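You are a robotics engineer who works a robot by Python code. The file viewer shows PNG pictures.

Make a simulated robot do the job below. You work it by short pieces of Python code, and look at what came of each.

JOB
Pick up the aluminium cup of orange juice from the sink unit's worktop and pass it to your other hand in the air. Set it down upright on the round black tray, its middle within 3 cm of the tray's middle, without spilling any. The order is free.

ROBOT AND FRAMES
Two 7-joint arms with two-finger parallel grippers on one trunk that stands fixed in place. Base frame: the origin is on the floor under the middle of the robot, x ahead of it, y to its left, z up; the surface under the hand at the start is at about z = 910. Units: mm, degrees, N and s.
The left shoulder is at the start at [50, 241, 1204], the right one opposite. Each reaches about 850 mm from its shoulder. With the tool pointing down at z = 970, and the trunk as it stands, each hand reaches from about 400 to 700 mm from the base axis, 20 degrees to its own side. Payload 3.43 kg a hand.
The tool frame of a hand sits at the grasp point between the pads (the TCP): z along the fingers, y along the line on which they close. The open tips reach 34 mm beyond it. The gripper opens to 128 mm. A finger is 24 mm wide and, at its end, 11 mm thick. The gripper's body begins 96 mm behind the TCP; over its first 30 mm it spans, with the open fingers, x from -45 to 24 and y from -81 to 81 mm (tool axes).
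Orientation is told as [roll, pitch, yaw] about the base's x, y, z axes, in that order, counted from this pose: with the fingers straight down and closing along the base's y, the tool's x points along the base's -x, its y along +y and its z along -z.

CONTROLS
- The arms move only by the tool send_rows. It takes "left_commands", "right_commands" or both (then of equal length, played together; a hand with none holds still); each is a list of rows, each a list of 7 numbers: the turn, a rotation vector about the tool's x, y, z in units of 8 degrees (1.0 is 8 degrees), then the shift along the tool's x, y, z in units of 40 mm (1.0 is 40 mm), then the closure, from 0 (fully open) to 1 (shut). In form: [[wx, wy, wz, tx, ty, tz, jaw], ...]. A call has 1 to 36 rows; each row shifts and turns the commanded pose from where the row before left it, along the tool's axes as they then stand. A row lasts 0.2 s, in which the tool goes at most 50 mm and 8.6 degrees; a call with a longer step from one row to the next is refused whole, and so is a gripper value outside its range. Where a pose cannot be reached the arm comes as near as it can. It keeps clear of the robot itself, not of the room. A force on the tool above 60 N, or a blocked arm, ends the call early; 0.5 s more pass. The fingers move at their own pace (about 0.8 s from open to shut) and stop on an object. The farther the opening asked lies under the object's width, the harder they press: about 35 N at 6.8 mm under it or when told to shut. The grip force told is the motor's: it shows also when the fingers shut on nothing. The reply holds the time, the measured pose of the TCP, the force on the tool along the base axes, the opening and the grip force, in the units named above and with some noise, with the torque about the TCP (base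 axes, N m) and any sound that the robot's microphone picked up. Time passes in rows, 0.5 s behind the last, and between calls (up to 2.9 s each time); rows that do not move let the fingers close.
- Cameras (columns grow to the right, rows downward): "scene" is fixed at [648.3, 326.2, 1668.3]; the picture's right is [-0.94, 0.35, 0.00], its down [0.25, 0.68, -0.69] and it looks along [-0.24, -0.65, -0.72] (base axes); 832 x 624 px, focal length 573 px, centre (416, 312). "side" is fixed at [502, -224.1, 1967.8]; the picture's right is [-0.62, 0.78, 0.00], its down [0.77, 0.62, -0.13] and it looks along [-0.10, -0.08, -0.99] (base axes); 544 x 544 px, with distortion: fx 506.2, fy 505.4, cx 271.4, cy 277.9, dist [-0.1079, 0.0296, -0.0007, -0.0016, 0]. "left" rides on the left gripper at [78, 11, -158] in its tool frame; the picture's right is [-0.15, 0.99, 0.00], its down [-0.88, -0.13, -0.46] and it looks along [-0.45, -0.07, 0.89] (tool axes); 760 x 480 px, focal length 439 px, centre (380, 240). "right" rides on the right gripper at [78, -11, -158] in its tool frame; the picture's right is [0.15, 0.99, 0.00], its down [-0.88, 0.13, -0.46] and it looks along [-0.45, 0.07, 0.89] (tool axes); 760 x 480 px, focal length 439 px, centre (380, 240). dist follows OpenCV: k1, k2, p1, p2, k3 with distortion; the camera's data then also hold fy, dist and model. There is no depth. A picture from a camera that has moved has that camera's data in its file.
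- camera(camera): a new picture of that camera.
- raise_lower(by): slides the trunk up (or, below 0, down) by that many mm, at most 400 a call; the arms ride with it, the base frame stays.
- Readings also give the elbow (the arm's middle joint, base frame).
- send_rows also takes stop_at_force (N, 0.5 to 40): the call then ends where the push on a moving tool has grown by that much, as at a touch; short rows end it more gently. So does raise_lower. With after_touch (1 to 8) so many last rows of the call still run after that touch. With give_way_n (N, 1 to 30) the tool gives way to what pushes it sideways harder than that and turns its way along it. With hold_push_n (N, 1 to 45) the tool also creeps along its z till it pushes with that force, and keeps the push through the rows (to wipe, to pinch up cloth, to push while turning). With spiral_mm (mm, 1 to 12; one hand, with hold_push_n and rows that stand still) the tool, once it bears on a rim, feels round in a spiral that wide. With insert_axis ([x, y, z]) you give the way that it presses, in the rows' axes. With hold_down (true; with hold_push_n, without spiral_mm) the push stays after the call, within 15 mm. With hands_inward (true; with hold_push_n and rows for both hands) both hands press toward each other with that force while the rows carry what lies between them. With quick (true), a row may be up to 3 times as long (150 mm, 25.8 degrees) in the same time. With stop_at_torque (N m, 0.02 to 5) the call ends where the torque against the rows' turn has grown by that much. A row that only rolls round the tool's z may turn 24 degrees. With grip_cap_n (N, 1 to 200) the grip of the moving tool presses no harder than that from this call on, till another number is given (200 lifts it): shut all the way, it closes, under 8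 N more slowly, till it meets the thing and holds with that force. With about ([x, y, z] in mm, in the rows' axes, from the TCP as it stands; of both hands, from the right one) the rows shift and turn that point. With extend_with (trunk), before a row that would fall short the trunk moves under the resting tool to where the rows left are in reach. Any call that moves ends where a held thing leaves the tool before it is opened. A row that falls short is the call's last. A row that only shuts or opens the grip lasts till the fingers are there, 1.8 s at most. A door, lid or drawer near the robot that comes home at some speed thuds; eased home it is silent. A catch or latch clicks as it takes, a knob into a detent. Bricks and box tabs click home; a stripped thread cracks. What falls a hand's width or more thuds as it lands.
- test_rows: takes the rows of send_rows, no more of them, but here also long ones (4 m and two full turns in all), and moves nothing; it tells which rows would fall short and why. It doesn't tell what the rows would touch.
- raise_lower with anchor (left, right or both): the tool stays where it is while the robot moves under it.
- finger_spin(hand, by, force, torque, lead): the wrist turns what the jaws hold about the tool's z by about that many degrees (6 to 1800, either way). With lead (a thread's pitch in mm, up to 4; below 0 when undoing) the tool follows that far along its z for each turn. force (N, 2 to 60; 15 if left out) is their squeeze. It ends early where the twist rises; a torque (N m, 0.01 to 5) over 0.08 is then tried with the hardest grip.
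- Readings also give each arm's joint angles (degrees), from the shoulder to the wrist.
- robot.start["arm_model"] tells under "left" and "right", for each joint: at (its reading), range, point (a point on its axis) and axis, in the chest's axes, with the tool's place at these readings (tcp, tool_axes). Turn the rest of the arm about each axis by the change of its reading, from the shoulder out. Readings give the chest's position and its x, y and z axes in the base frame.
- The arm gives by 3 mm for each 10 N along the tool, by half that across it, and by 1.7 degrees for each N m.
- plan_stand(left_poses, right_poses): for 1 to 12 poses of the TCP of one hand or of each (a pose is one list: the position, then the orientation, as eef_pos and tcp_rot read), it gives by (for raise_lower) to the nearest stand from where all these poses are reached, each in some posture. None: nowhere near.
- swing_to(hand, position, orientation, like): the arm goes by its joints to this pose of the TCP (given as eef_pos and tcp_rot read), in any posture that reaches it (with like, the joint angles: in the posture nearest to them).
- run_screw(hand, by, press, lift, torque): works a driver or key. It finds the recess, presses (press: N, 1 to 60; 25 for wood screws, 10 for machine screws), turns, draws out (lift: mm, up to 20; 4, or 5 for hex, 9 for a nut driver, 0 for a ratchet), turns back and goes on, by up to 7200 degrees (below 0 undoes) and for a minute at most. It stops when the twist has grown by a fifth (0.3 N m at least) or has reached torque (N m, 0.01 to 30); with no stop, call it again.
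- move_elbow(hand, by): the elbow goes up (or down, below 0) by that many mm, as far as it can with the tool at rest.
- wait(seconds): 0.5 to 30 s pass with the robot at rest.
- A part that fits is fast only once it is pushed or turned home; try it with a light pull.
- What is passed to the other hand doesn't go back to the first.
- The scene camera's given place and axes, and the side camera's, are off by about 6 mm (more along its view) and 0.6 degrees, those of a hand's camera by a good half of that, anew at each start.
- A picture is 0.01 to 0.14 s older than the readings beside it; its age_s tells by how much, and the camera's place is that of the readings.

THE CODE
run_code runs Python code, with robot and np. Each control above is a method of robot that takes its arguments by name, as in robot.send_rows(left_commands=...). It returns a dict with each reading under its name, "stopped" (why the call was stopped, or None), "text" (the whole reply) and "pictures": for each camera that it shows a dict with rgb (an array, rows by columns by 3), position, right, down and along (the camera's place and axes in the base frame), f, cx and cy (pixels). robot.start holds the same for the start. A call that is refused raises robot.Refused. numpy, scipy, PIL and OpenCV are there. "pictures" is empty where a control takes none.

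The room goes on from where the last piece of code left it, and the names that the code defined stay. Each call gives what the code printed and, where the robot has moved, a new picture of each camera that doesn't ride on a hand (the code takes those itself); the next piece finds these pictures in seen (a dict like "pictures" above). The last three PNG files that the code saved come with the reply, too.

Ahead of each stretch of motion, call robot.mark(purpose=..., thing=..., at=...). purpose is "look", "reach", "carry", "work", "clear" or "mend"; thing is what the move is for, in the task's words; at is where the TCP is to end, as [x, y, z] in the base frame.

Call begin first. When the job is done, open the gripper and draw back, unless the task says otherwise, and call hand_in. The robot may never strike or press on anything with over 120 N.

Request:
begin()

```text
The code runs in /workdir/runs/start0.
time: 0.0
left_eef_pos: [372.8, -21.3, 1185.8]
left_tcp_rot: [0.0, 0.0, -0.1]
left_force: [-0.2, 0.1, 0.2]
left_torque: [0.0, -0.03, -0.02]
left_width: 127.9
left_grip_force: 0.2
left_joint angles: [122.0, 9.1, -87.5, 87.6, 121.5, -98.1, 81.5]
left_elbow: [314.9, 270.1, 1368.9]
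right_eef_pos: [313.1, -363.6, 1246.4]
right_tcp_rot: [0.0, 0.0, 0.0]
right_force: [-0.2, 0.1, 0.2]
right_torque: [0.01, 0.01, 0.01]
right_width: 127.9
right_grip_force: 0.1
right_joint angles: [7.0, 129.6, 20.5, 105.1, 136.5, -101.6, 25.3]
right_elbow: [43.0, -476.5, 1406.8]
trunk travel left (down, up): [-375.0, 26.0]
chest position: [-0.5, 0.9, 1202.7]
chest axes: [[1.0, -0.0002, 0.0], [0.0002, 1.0, 0.0], [0.0, 0.0, 1.0]]
at 0 s; pictures: scene, side
```

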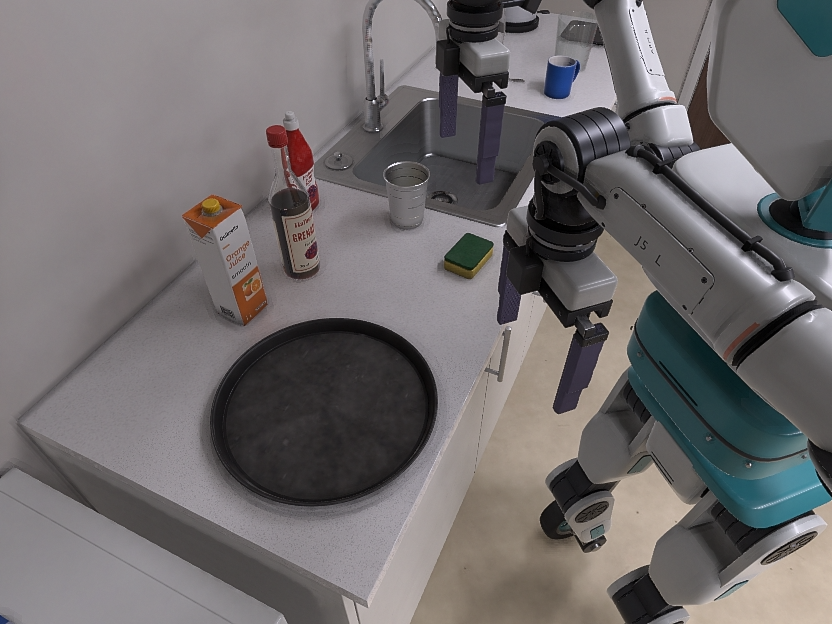

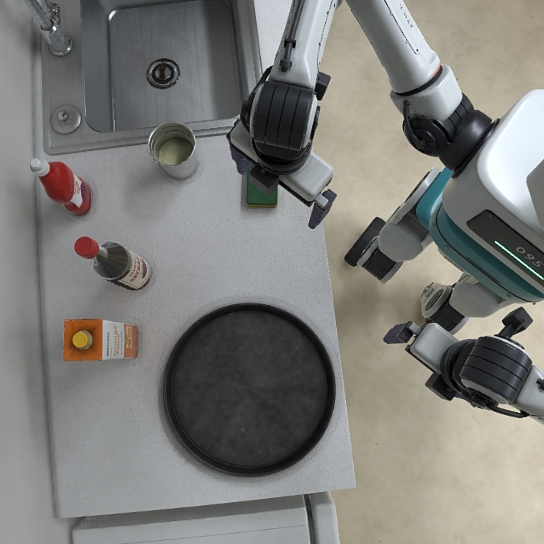

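```python
import json, pprint
from PIL import Image
s=robot.start
print(s.keys())
for k,v in s.items():
    if k not in('pictures','text'): 
        print(k, v)
for k,p in s['pictures'].items():
    print(k,{a:b for a,b in p.items() if a!='rgb'})
def crop(p,box,sc,name):
    im=Image.fromarray(p['rgb']).crop(box); im=im.resize((im.width*sc,im.height*sc),Image.LANCZOS); im.save(name)
crop(s['pictures']['scene'],(360,140,460,240),9,'a.png')
crop(s['pictures']['side'],(125,105,225,205),9,'b.png')
```

```text
dict_keys(['stopped', 'text', 'time', 'left_eef_pos', 'left_tcp_rot', 'left_force', 'left_torque', 'left_width', 'left_grip_force', 'left_joint angles', 'left_elbow', 'right_eef_pos', 'right_tcp_rot', 'right_force', 'right_torque', 'right_width', 'right_grip_force', 'right_joint angles', 'right_elbow', 'trunk travel left (down, up)', 'chest position', 'chest axes', 'pictures', 'arm_model'])
stopped None
time 0.0
left_eef_pos [372.8, -21.3, 1185.8]
left_tcp_rot [0.0, 0.0, -0.1]
left_force [-0.2, 0.1, 0.2]
left_torque [0.0, -0.03, -0.02]
left_width 127.9
left_grip_force 0.2
left_joint angles [122.0, 9.1, -87.5, 87.6, 121.5, -98.1, 81.5]
left_elbow [314.9, 270.1, 1368.9]
right_eef_pos [313.1, -363.6, 1246.4]
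right_tcp_rot [0.0, 0.0, 0.0]
right_force [-0.2, 0.1, 0.2]
right_torque [0.01, 0.01, 0.01]
right_width 127.9
right_grip_force 0.1
right_joint angles [7.0, 129.6, 20.5, 105.1, 136.5, -101.6, 25.3]
right_elbow [43.0, -476.5, 1406.8]
trunk travel left (down, up) [-375.0, 26.0]
chest position [-0.5, 0.9, 1202.7]
chest axes [[1.0, -0.0002, 0.0], [0.0002, 1.0, 0.0], [0.0, 0.0, 1.0]]
arm_model {'left': {'at': [122.01, 9.05, -87.54, 87.59, 121.54, -98.15, 81.53], 'range': [[-66.0, 170.0], [-23.0, 147.0], [-147.0, 147.0], [2.0, 144.0], [-164.0, 164.0], [-115.0, 115.0], [-172.0, 172.0]], 'point': [[50.0, 176.7, 0.0], [50.0, 241.1, 0.0], [127.9, 255.8, 48.7], [311.8, 270.2, 164.7], [342.4, 180.2, 188.6], [372.2, -19.6, 217.5], [372.2, -19.6, 162.5]], 'axis': [[0.0, -1.0, 0.0], [-0.53, 0.0, 0.848], [-0.8374, -0.1573, -0.5234], [0.5352, -0.0424, -0.8436], [-0.1457, 0.9791, -0.1417], [-0.9891, -0.1472, 0.0], [0.0, 0.0, 1.0]], 'slides': [False, False, False, False, False, False, False], 'tcp': [372.2, -19.6, -18.5], 'tool_axes': [[-1.0, 0.0, 0.0], [0.0, 1.0, 0.0], [0.0, 0.0, -1.0]]}, 'right': {'at': [6.97, 129.6, 20.52, 105.15, 136.49, -101.64, 25.32], 'range': [[-66.0, 170.0], [-23.0, 147.0], [-147.0, 147.0], [2.0, 144.0], [-164.0, 164.0], [-115.0, 115.0], [-172.0, 172.0]], 'point': [[50.0, -176.8, 0.0], [50.0, -241.2, 0.0], [42.8, -312.8, 58.8], [44.0, -475.5, 203.8], [132.2, -449.2, 237.5], [312.9, -364.1, 278.9], [313.0, -364.1, 223.9]], 'axis': [[0.0, -1.0, 0.0], [-0.9926, 0.0, -0.1213], [-0.0774, -0.7705, 0.6327], [-0.4355, 0.597, 0.6737], [0.8859, 0.417, 0.2032], [0.4258, -0.9048, 0.0005], [0.0014, 0.0001, -1.0]], 'slides': [False, False, False, False, False, False, False], 'tcp': [313.3, -364.1, 42.9], 'tool_axes': [[-1.0, 0.002, -0.0014], [0.002, 1.0, 0.0001], [0.0014, 0.0001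, -1.0]]}}
scene {'position': array([ 648.3,  326.2, 1668.3]), 'right': array([-0.9381,  0.3463,  0.    ]), 'down': array([ 0.2494,  0.6756, -0.6938]), 'along': array([-0.2402, -0.6508, -0.7202]), 'f': 572.8, 'cx': 416.0, 'cy': 312.0, 'age_s': 0.073}
right {'position': array([ 236.1, -375.4, 1404.3]), 'right': array([-0.1424,  0.9899, -0.0012]), 'down': array([0.8807, 0.1272, 0.4563]), 'along': array([ 0.4517,  0.0639, -0.8899]), 'f': 438.7, 'cx': 380.0, 'cy': 240.0, 'age_s': 0.024}
left {'position': array([ 294.4,   -7.1, 1343.8]), 'right': array([ 1.471e-01,  9.891e-01, -4.000e-04]), 'down': array([ 0.881 , -0.1309,  0.4546]), 'along': array([ 0.4496, -0.0672, -0.8907]), 'f': 438.7, 'cx': 380.0, 'cy': 240.0, 'age_s': 0.042}
side {'position': array([ 502. , -224.1, 1967.8]), 'right': array([-0.6245,  0.781 ,  0.    ]), 'down': array([ 0.774 ,  0.6189, -0.1337]), 'along': array([-0.1044, -0.0835, -0.991 ]), 'f': 506.2, 'cx': 271.4, 'cy': 277.9, 'fy': 505.4, 'dist': array([-0.1079,  0.0296, -0.0007, -0.0016,  0.    ]), 'model': 'radial', 'age_s': 0.059}
at 0 s; pictures: a.png, b.png
```

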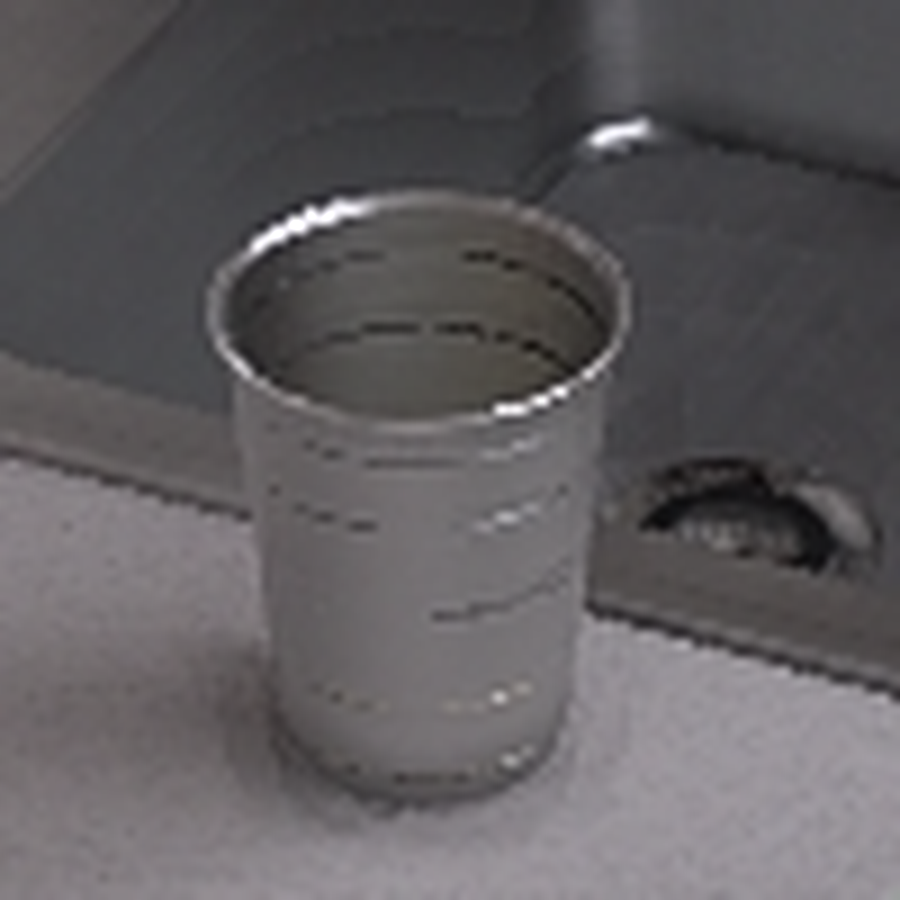

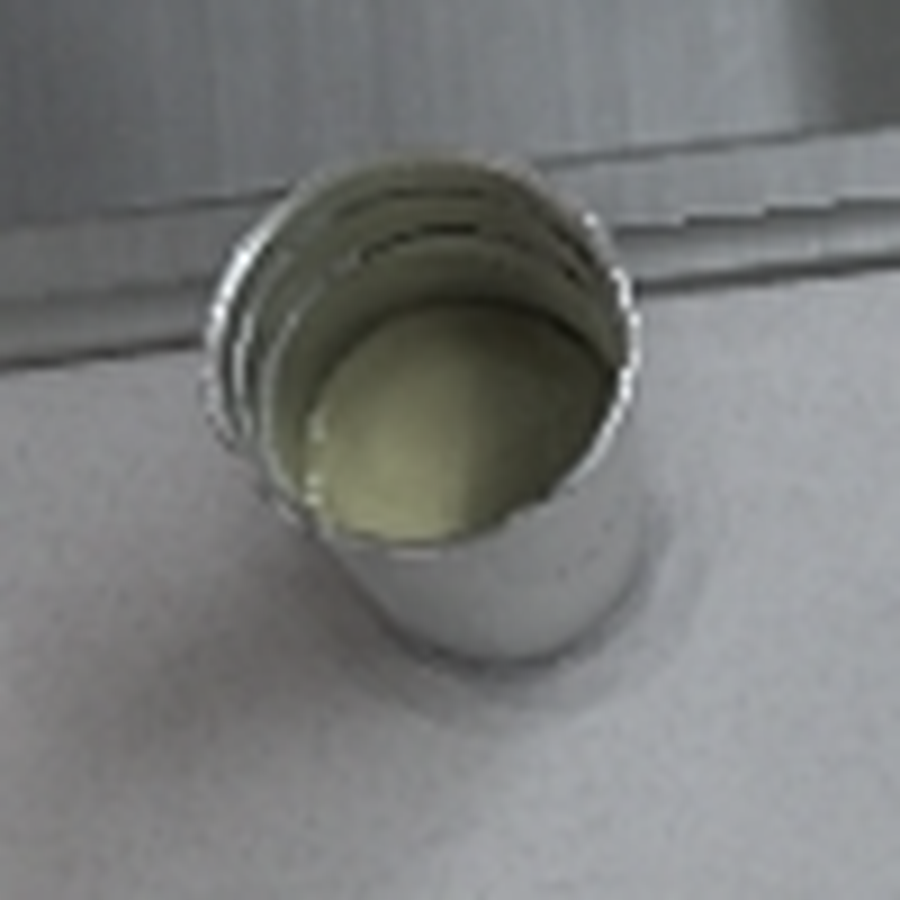

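```python
import cv2
from scipy.spatial.transform import Rotation as Rot
from scipy.optimize import least_squares
P0=s['pictures']
Image.fromarray(P0['left']['rgb']).save('l.png');Image.fromarray(P0['right']['rgb']).save('r.png')
def camR(p): return np.array([p['right'],p['down'],p['along']],float)
def proj(p,X):
    X=np.atleast_2d(np.array(X,float)); Y=(X-p['position'])@camR(p).T
    x=Y[:,0]/Y[:,2]; y=Y[:,1]/Y[:,2]
    if 'dist' in p:
        k1,k2,p1,p2,k3=p['dist']; r2=x*x+y*y; f=1+k1*r2+k2*r2**2+k3*r2**3
        x,y=x*f+2*p1*x*y+p2*(r2+2*x*x), y*f+p1*(r2+2*y*y)+2*p2*x*y
    return np.c_[p['f']*x+p['cx'],p.get('fy',p['f'])*y+p['cy']]
def ray(p,uv):
    K=np.array([[p['f'],0,p['cx']],[0,p.get('fy',p['f']),p['cy']],[0,0,1.]])
    q=cv2.undistortPoints(np.array([[uv]],float),K,np.array(p.get('dist',np.zeros(5)),float))[0,0]
    d=np.r_[q,1]@camR(p); return d/np.linalg.norm(d)
def onz(p,uv,z):
    d=ray(p,uv); return p['position']+d*(z-p['position'][2])/d[2]
def tri(obs):
    A=np.zeros((3,3));b=np.zeros(3)
    for p,uv in obs:
        d=ray(p,uv);M=np.eye(3)-np.outer(d,d);A+=M;b+=M@p['position']
    X=np.linalg.solve(A,b); return X,[ (proj(p,X)[0]-uv).round(1) for p,uv in obs]
sc,sd=P0['scene'],P0['side']
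print('rim',tri([(sc,(360+419/9-.5,140+310/9-.5)),(sd,(125+422/9-.5,105+350/9-.5))]))
print('counter corner',tri([(sc,(367,603)),(sd,(355.5,487))]))
print('counter corner2',tri([(sc,(20,423)),(sd,(57,517))]))
print('cap OJ',tri([(sc,(211,204)),(sd,(81,340))]))
print('cap gren',tri([(sc,(276,131)),(sd,(84,246))]))
print('cap ketch',tri([(sc,(290,113)),(sd,(36,165))]))
print('drain',tri([(sc,(444,198)),(sd,(163,73))]))
print('plug',tri([(sc,(339,160)),(sd,(66,119))]))
```

```text
rim (array([ 317.88086202, -624.09367351, 1027.0400979 ]), [array([ 0.5, -0. ]), array([-0.5,  0.3])])
counter corner (array([622.34158646,  89.17141441, 912.29902869]), [array([ 2.1, -0.2]), array([-1. ,  0.8])])
counter corner2 (array([1053.52649624, -346.30780694,  911.70642123]), [array([-0.7,  0.1]), array([ 0.3, -0.3])])
cap OJ (array([ 690.68594858, -472.32477103, 1146.40450185]), [array([0.4, 0.1]), array([-0.3,  0.2])])
cap gren (array([ 565.01589648, -546.22166594, 1207.52734552]), [array([0.5, 0.1]), array([-0.4,  0.3])])
cap ketch (array([ 515.25503618, -741.41632396, 1136.52348362]), [array([-0.4,  0. ]), array([ 0.3, -0.2])])
drain (array([ 122.43626391, -887.47827129,  749.31766969]), [array([-1.5,  0.2]), array([ 1.3, -0.9])])
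plug (array([ 397.5682932 , -895.25618213,  921.42299648]), [array([-0.2,  0. ]), array([ 0.2, -0.1])])
at 0 s; pictures: l.png, r.png
```

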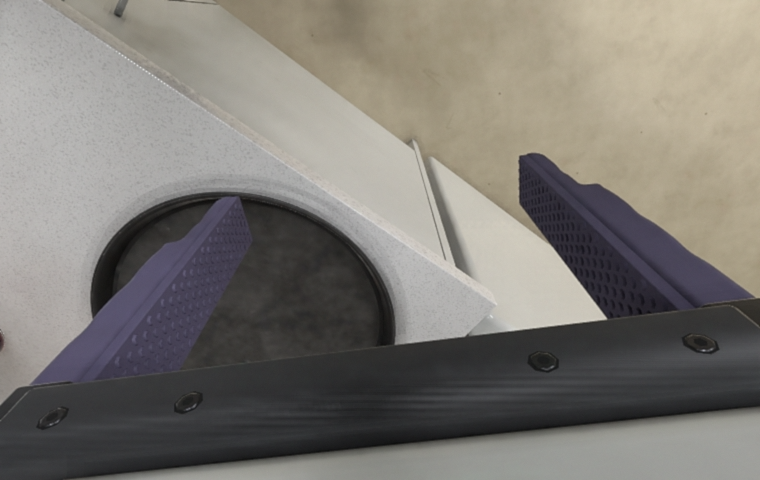

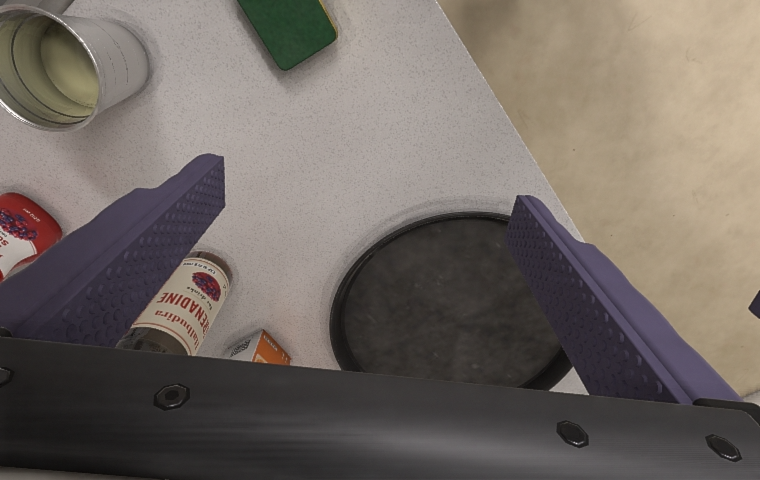

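```python
pr=P0['right'];pl=P0['left']
crop(pr,(0,0,170,150),6,'a.png')
crop(sc,(200,305,450,515),4,'b.png')
crop(sd,(155,295,345,485),5,'c.png')
```

```text
at 0 s; pictures: a.png, b.png, c.png
```

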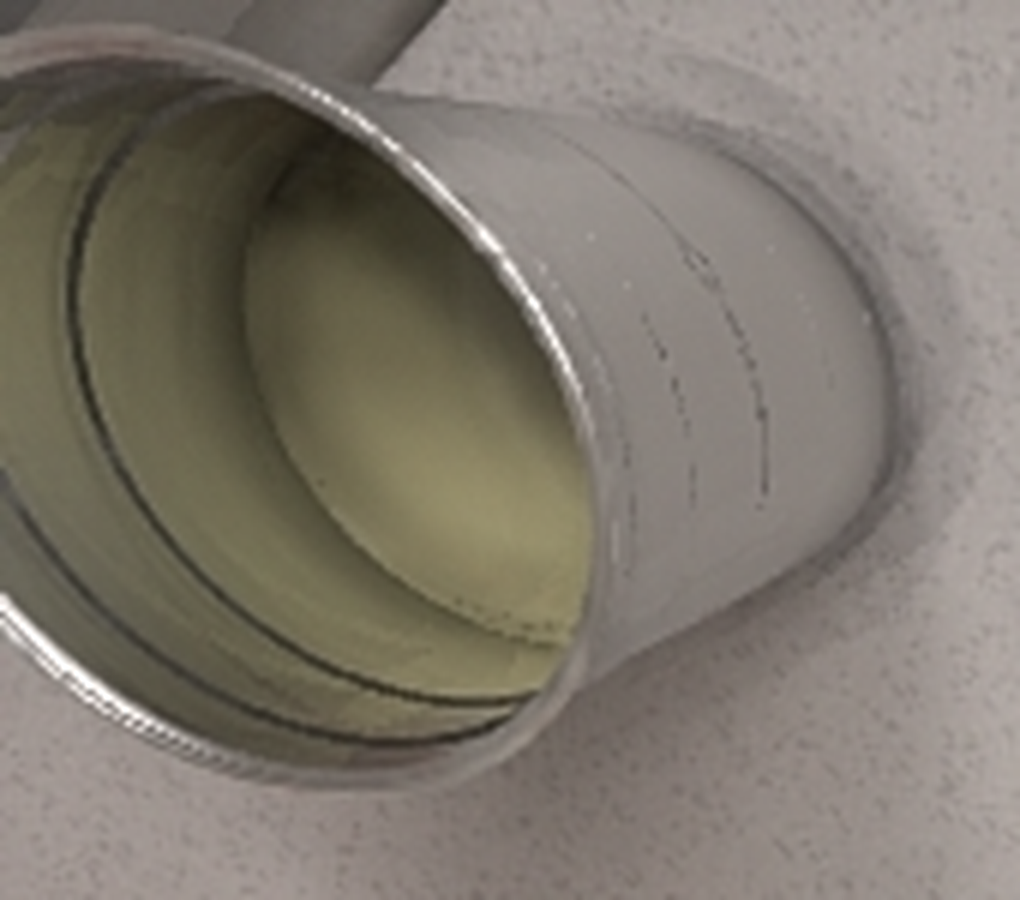

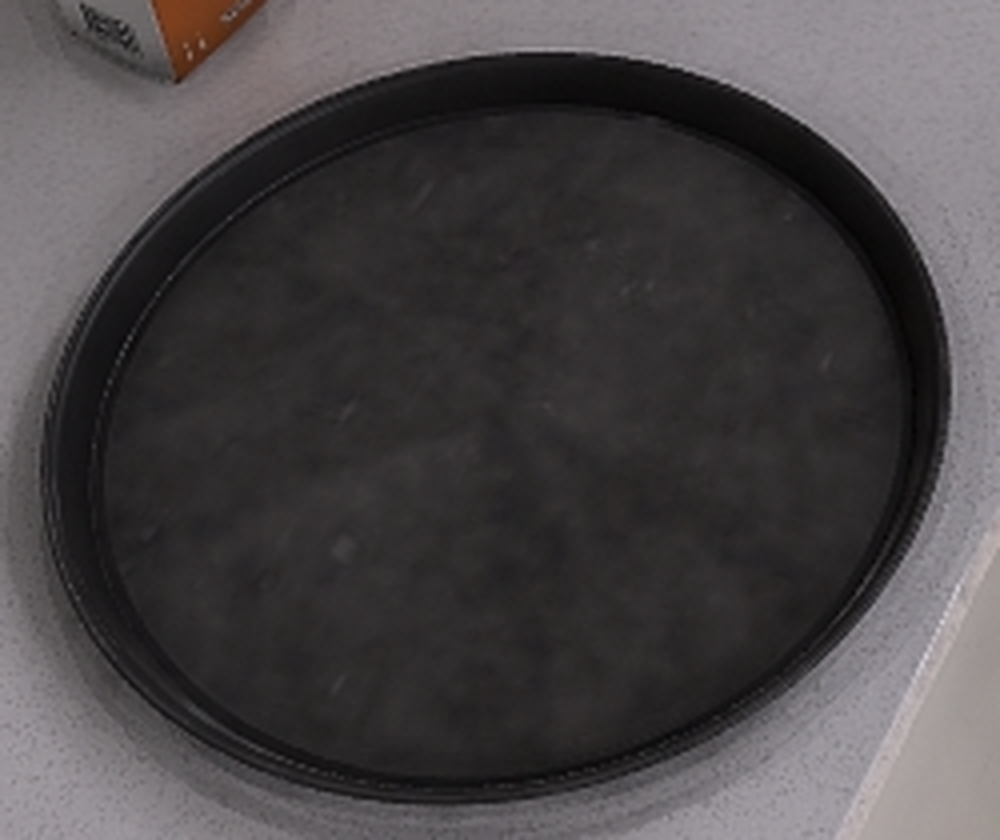

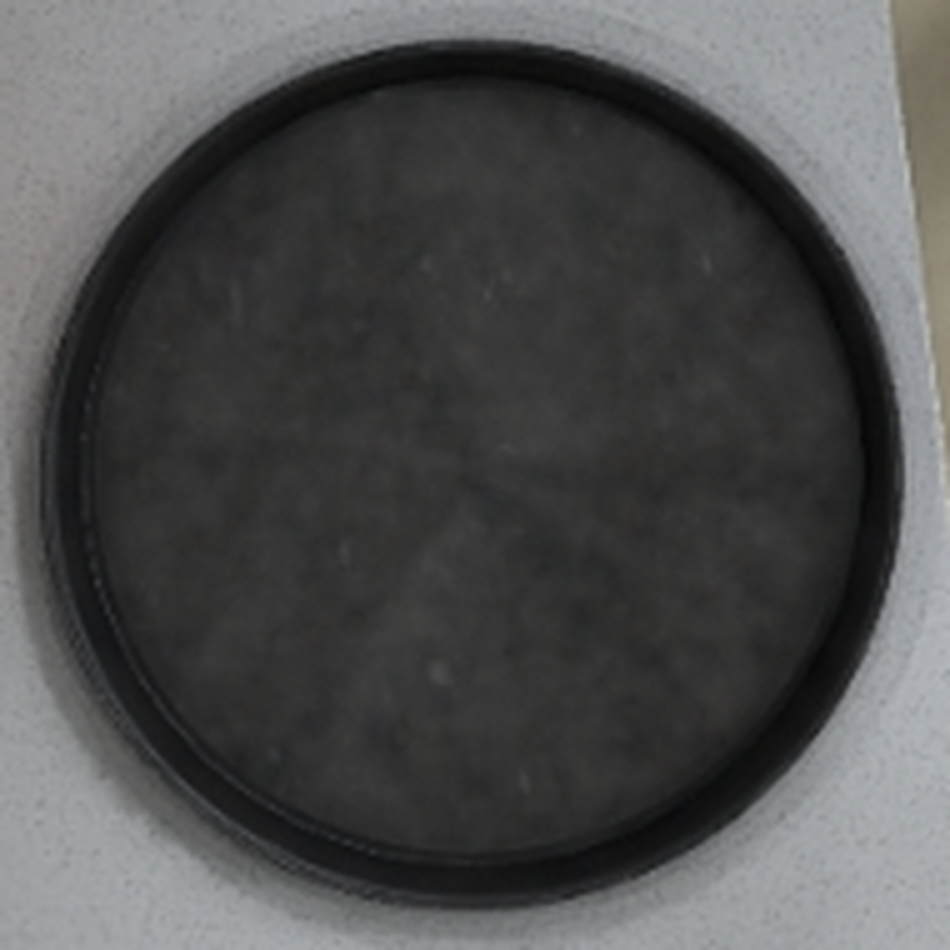

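```python
def pts(l,box,sc_): return [(box[0]+x/sc_-.5,box[1]+y/sc_-.5) for x,y in l]
def fitc(obs,x0,fixz=None,fixxy=None):
    def res(v):
        cx,cy,z,r=v
        if fixz is not None: z=fixz
        if fixxy is not None: cx,cy=fixxy
        out=[]
        for p,L in obs:
            for uv in L:
                X=onz(p,uv,z); out.append(np.hypot(X[0]-cx,X[1]-cy)-r)
        return out
    o=least_squares(res,x0); return o.x.round(1),np.round(o.fun,1)
rim_sc=pts([(208,310),(260,235),(420,188),(560,222),(632,305),(580,385),(420,432),(260,385)],(360,140),9)
rim_sd=pts([(205,360),(250,235),(420,147),(580,205),(640,340),(590,470),(420,555),(270,495)],(125,105),9)
rim_r=pts([(100,25),(250,55),(400,138),(520,265),(600,440),(605,600),(550,725),(370,797),(200,770),(60,690)],(0,0),6)
print('rim all',fitc([(sc,rim_sc),(sd,rim_sd),(pr,rim_r)],[318,-624,1027,42]))
print('rim sc+sd',fitc([(sc,rim_sc),(sd,rim_sd)],[318,-624,1027,42]))
print('rim sc+r',fitc([(sc,rim_sc),(pr,rim_r)],[318,-624,1027,42]))
print('rim sd+r',fitc([(sd,rim_sd),(pr,rim_r)],[318,-624,1027,42]))
b_sc=pts([(280,730),(330,780),(420,802),(510,780),(565,720)],(360,140),9)
b_sd=pts([(400,630),(450,657),(510,664),(580,640),(635,570)],(125,105),9)
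b_r=pts([(720,152),(800,205),(865,295),(895,400),(880,490),(820,550)],(0,0),6)
print('base',fitc([(sc,b_sc),(sd,b_sd),(pr,b_r)],[318,-624,912,30]))
print('base',fitc([(sc,b_sc),(sd,b_sd),(pr,b_r)],[318,-624,912,30],fixz=911))
j_r=pts([(290,160),(245,290),(270,430),(350,545),(450,615),(550,645)],(0,0),6)
j_sd=pts([(310,440),(345,360),(460,298),(560,320),(610,365)],(125,105),9)
print('juice',fitc([(sd,j_sd),(pr,j_r)],[318,-624,960,30]))
t_sc=pts([(545,50),(750,95),(900,230),(950,390),(900,570),(700,745),(450,803),(200,740),(70,590),(40,470),(100,280),(300,108)],(200,305),4)
t_sd=pts([(480,38),(700,100),(850,270),(905,470),(850,680),(700,840),(480,908),(250,850),(90,680),(40,480),(90,270),(250,100)],(155,295),5)
print('tray',fitc([(sc,t_sc),(sd,t_sd)],[600,-150,940,170]))
f_sc=pts([(545,105),(750,155),(870,280),(905,400),(850,590),(700,715),(450,780),(200,700),(105,480),(160,300),(320,165)],(200,305),4)
f_sd=pts([(480,80),(700,150),(820,300),(862,470),(810,660),(680,795),(480,855),(270,790),(140,650),(97,480),(140,290),(280,135)],(155,295),5)
print('tray floor',fitc([(sc,f_sc),(sd,f_sd)],[600,-150,915,160]))
for nm,p,L in [('sponge',sd,[(246,206),(277,206),(277,170),(246,170)]),('sponge sc',sc,[(444,259),(470,271),(494,243),(467,232)])]:
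    print(nm,[onz(p,uv,940).round(0) for uv in L])
print('edge',[onz(sd,uv,911).round(0) for uv in [(355,487),(325,240),(255,10)]])
print('OJ',[onz(sd,uv,1130).round(0) for uv in [(64,320),(102,320),(102,361),(64,361)]])
print('tap',tri([(sc,(372,128)),(sd,(60,45))]))
print(robot.camera.__doc__)
```

```text
rim all (array([ 317.1, -632.1, 1025. ,   47.3]), array([ -0.4,  -2.7,  -0.8,  -1.3,   1.9,   3.6,   5.9,   1.4,  -5.2,
        -6.9,  -3.4,   2.5,   7. ,   7.3,   4.7,  -1.8,   5.5,   1.1,
        -2.9,  -6.8, -10.1, -10.3,  -6.4,   0.3,   6.8,  11. ]))
rim sc+sd (array([ 317.6, -623.9, 1028. ,   47.7]), array([ 1.1,  0.5,  1.9, -1.2, -1.1, -0.9,  2. ,  0.2, -0.6, -0.5,  0.1,
        0.5,  0.9, -0.2, -0.6, -2.2]))
rim sc+r (array([ 316.4, -646.4, 1015.8,   49.1]), array([-5.5, -6.4, -0.9,  0.9,  4.7,  4.9,  4.4, -3. , -0. , -1.7, -2.5,
       -3.1, -3.5, -2.7, -0.1,  2.4,  5.3,  6.7]))
rim sd+r (array([ 316. , -622.5, 1045.3,   45.5]), array([ 0. , -4.6, -6.3, -2.1,  3.9,  7. ,  8.4,  4. ,  6.1,  3.5,  1. ,
       -2.1, -5.7, -7.8, -6.8, -3.8,  0.9,  4.3]))
base (array([ 317.5, -635.3,  906.6,   33.2]), array([ 0.1, -0.5,  1.1,  1.3,  3.2,  0.9,  2.9,  5.3,  7.4,  7.7,  1.7,
       -3. , -8. , -9.7, -7.4, -3.1]))
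base (array([ 318. , -632.8,  907.8,   33.5]), array([  0.7,   1.9,   3.9,   3.2,   2.8,   0.7,   2.4,   4.4,   6.1,
         6.3,   2.3,  -2.5,  -8. , -10.5,  -8.9,  -4.8]))
juice (array([ 314.6, -622.7, 1000.9,   31.9]), array([ 2.3, -5.6, -9.7, -3.4,  3.3,  7.5,  4.2,  2.5,  0.7, -0.7, -1. ]))
tray (array([ 598.8, -207.4,  937.7,  173.4]), array([ 0.5, -1.8, -4.7, -2.6, -0.6, -0.8, -0.8,  1. ,  0.3,  2. ,  1.6,
        0.9,  1.8,  3.7,  1.3,  3. ,  1.1, -0.4, -1.1, -1. , -1.7, -1.7,
       -0.6,  0.6]))
tray floor (array([ 597.5, -206.1,  921.5,  155.9]), array([ 0.8, -1.5, -5.1, -4. , -1.3, -2.6,  0.1,  4.1,  1. ,  2.4,  0.1,
        2.9,  3.9,  1.8,  2.9,  1.6,  0.2, -0.6, -2.9, -2.2, -2.4, -1.1,
        1.9]))
sponge [array([ 308., -447.,  940.]), array([ 268., -397.,  940.]), array([ 206., -446.,  940.]), array([ 247., -497.,  940.])]
sponge sc [array([ 305., -447.,  940.]), array([ 272., -398.,  940.]), array([ 193., -457.,  940.]), array([ 229., -508.,  940.])]
edge [array([621.,  89., 911.]), array([ 255., -275.,  911.]), array([ -81., -738.,  911.])]
OJ [array([ 687., -522., 1130.]), array([ 646., -471., 1130.]), array([ 698., -427., 1130.]), array([ 739., -477., 1130.])]
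tap (array([  267.32544345, -1047.85205831,   904.33159878]), [array([-0.2,  0. ]), array([ 0.1, -0.1])])
None
at 0 s; pictures: none, as the robot has not moved
```

```python
R0=np.array([[-1,0,0],[0,1,0],[0,0,-1.]])
def Rm(rpy): return Rot.from_euler('xyz',rpy,degrees=True).as_matrix()@R0
def rpy(R): return Rot.from_matrix(R@R0.T).as_euler('xyz',degrees=True)
def pose(r,h): return np.array(r[h+'_eef_pos'],float),Rm(r[h+'_tcp_rot'])
from PIL import ImageDraw
def overlay(p,box,k,Xs,name,lines=()):
    im=Image.fromarray(p['rgb']).crop(box); im=im.resize((im.width*k,im.height*k),Image.LANCZOS)
    d=ImageDraw.Draw(im)
    if len(Xs):
        for u,v in proj(p,Xs):
            x=(u+.5-box[0])*k;y=(v+.5-box[1])*k
            d.ellipse([x-2,y-2,x+2,y+2],fill=(0,255,0))
    for L in lines:
        q=[((u+.5-box[0])*k,(v+.5-box[1])*k) for u,v in proj(p,L)]
        d.line(q,fill=(255,0,0),width=1)
    if name: im.save(name)
    return im
tips=np.array([[x,y,34] for x in(-12,12) for y in (-64,64)]+[[x,y,34] for x in(-12,12) for y in (-75,75)],float)
pL,RL=pose(s,'left');pR,RR=pose(s,'right')
print(proj(pr,pR+tips@RR.T).round(1)); print(proj(pl,pL+tips@RL.T).round(1))
XL=np.vstack([pL+tips@RL.T,pl['position']]);XR=np.vstack([pR+tips@RR.T,pr['position']])
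overlay(sc,(420,0,660,430),3,np.vstack([XL,XR]),'a.png')
overlay(sd,(210,50,544,430),3,np.vstack([XL,XR]),'b.png')
a=overlay(pr,(160,130,600,270),3,XR[:8],None);b=overlay(pl,(160,130,600,270),3,XL[:8],None)
im=Image.new('RGB',(a.width,a.height*2));im.paste(a,(0,0));im.paste(b,(0,a.height));im.save('c.png')
```

```text
[[244.5 206.6]
 [507.2 240.9]
 [244.7 157.6]
 [521.3 195.7]
 [221.  203.5]
 [528.9 243.8]
 [219.8 154.2]
 [544.  198.9]]
[[250.5 245.1]
 [511.9 210.4]
 [236.3 200.3]
 [511.3 161.8]
 [229.  247.9]
 [535.3 207.3]
 [213.7 203.5]
 [536.1 158.4]]
at 0 s; pictures: a.png, b.png, c.png
```

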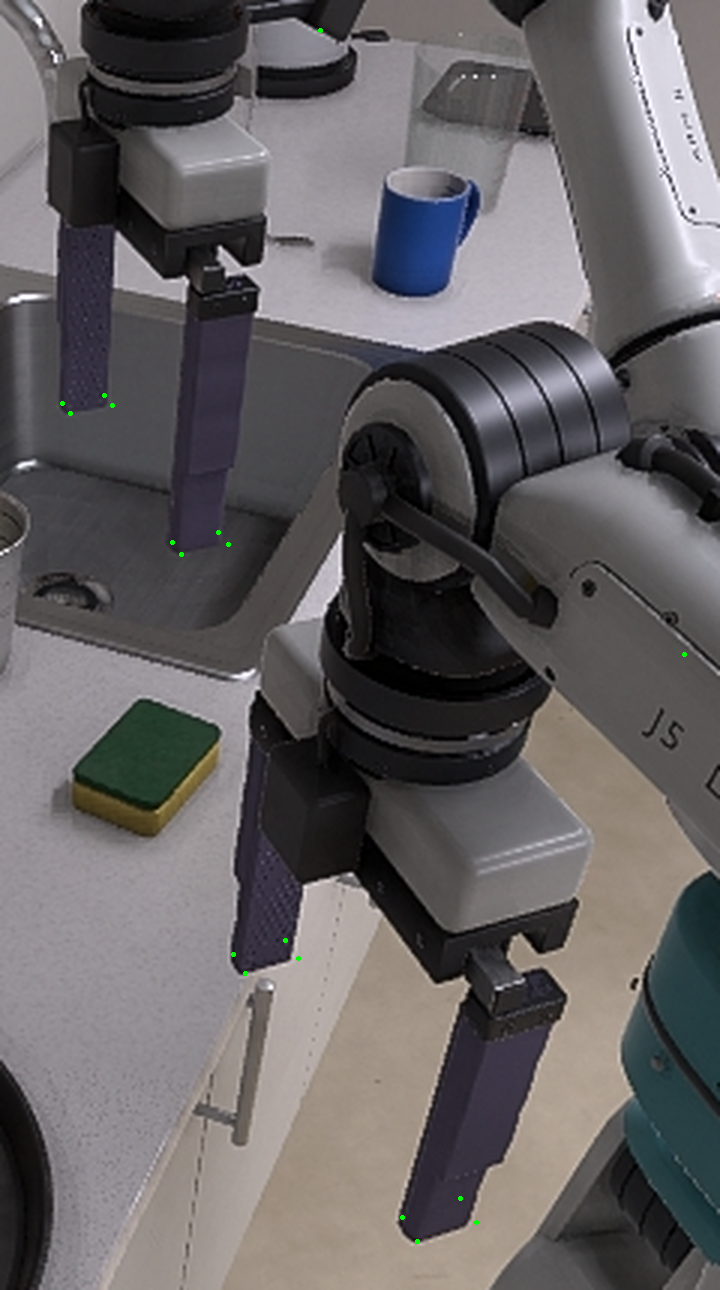

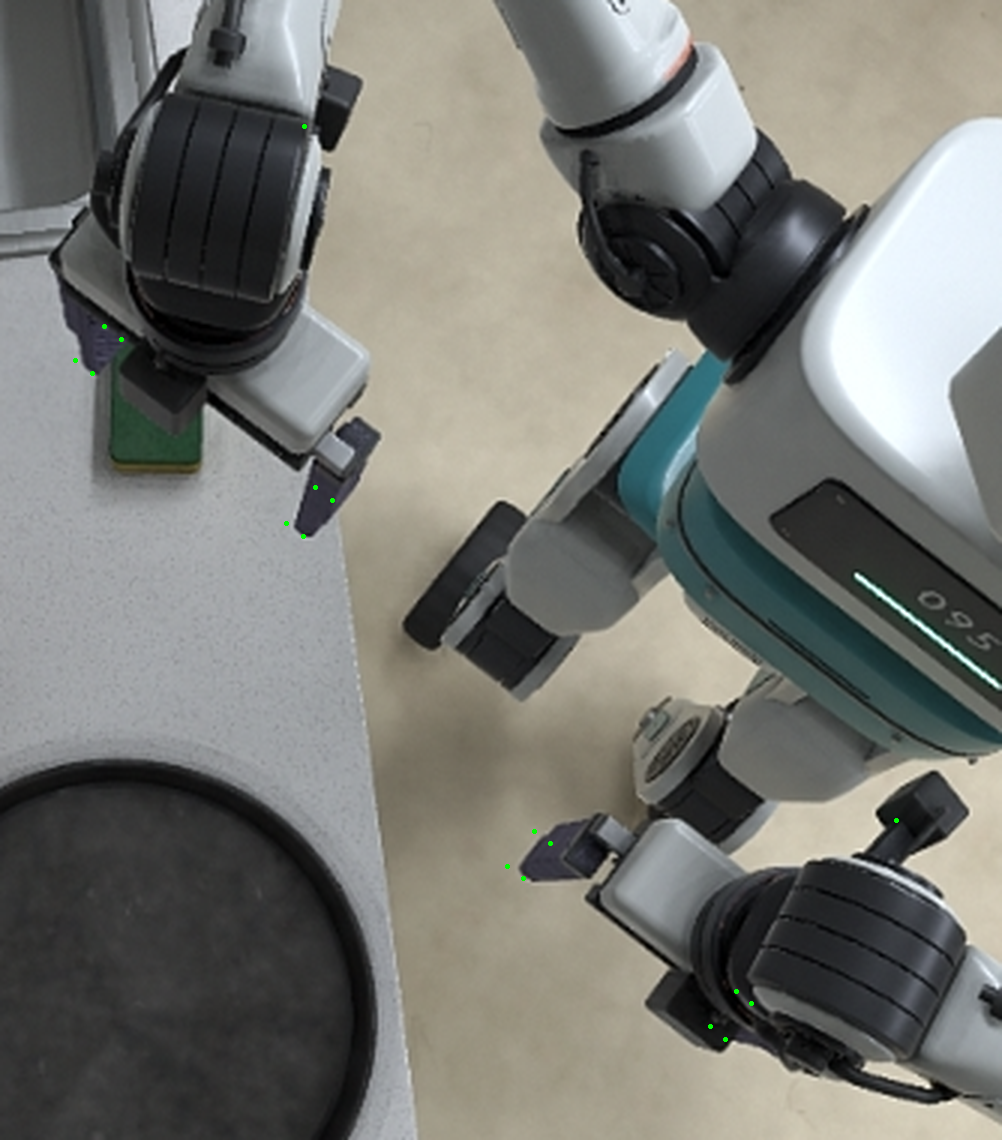

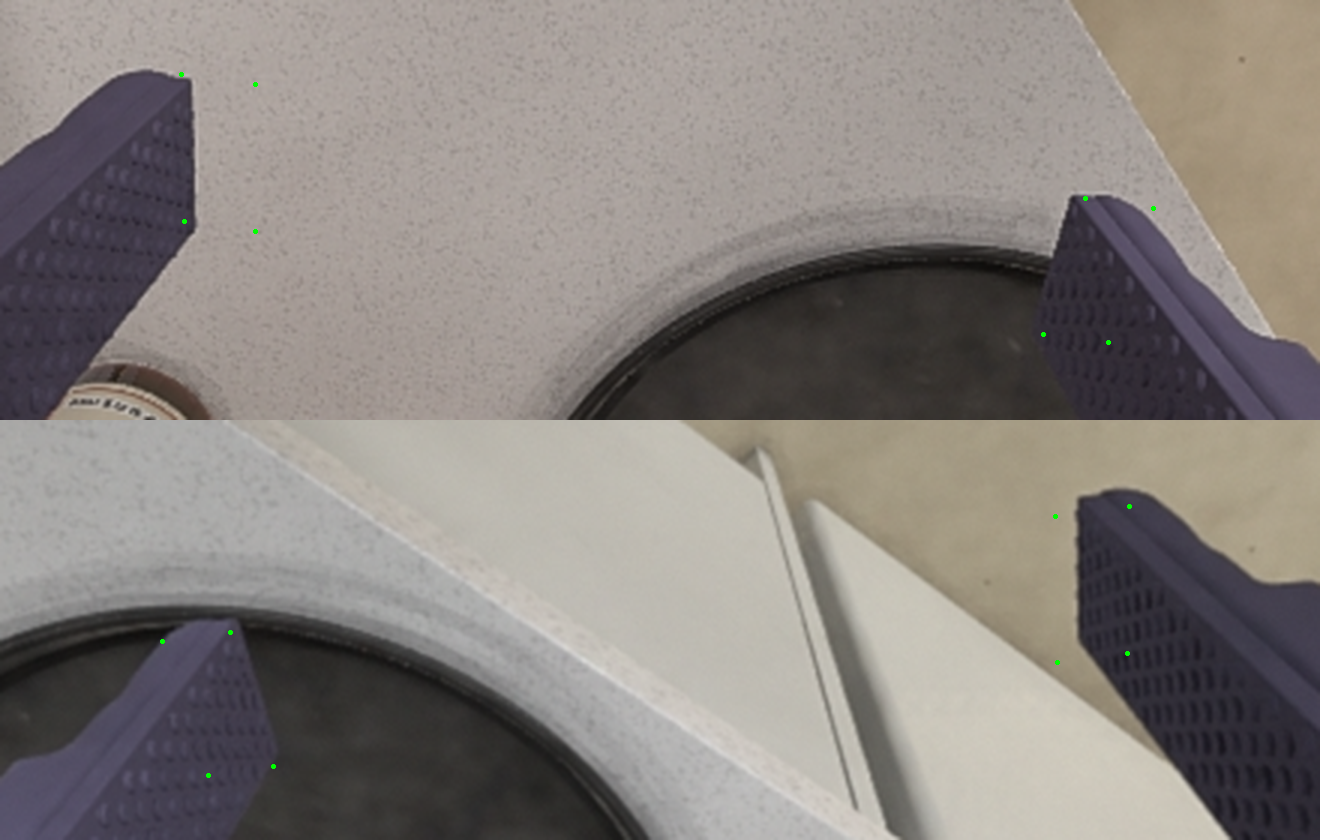

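```python
def grid(p,items,half=16,k=8,name='g.png',cols=4):
    n=len(items);W=2*half*k
    im=Image.new('RGB',(cols*W,((n+cols-1)//cols)*W))
    for i,(q,(u,v)) in enumerate(items):
        u=int(round(u));v=int(round(v))
        a=np.clip((q['rgb']/255.)**0.65*255,0,255).astype(np.uint8)
        c=Image.fromarray(a).crop((u-half,v-half,u+half,v+half)).resize((W,W),Image.BICUBIC)
        d=ImageDraw.Draw(c);m=(half+.5)*k
        d.line([m-4,m,m+4,m],fill=(0,255,0));d.line([m,m-4,m,m+4],fill=(0,255,0));d.text((2,2),f'{u},{v}',fill=(255,255,0))
        d.rectangle([0,0,W-1,W-1],outline=(255,255,255))
        im.paste(c,((i%cols)*W,(i//cols)*W))
    im.save(name)
grid(None,[(pr,(223,156)),(pr,(225,207)),(pr,(517,196)),(pr,(507,241)),(pl,(239,197)),(pl,(252,243)),(pl,(519,155)),(pl,(520,203)),
 (pr,(171,396)),(pr,(572,433)),(pr,(723,447)),(pr,(5,376)),(pl,(52,417)),(pl,(188,402)),(pl,(543,361)),(pl,(701,342))],name='a.png',half=20,k=7)
grid(None,[(sc,(367,600)),(sd,(355,487)),(pl,(497,304)),(sc,(20,423)),(sd,(57,517)),(sc,(244,325)),(sd,(137,358)),(pr,(262,329)),(sd,(137,326)),(sc,(268,304)),(pr,(285,70)),(pr,(335,38))],name='b.png',half=16,k=8)
```

```text
at 0 s; pictures: a.png, b.png
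```

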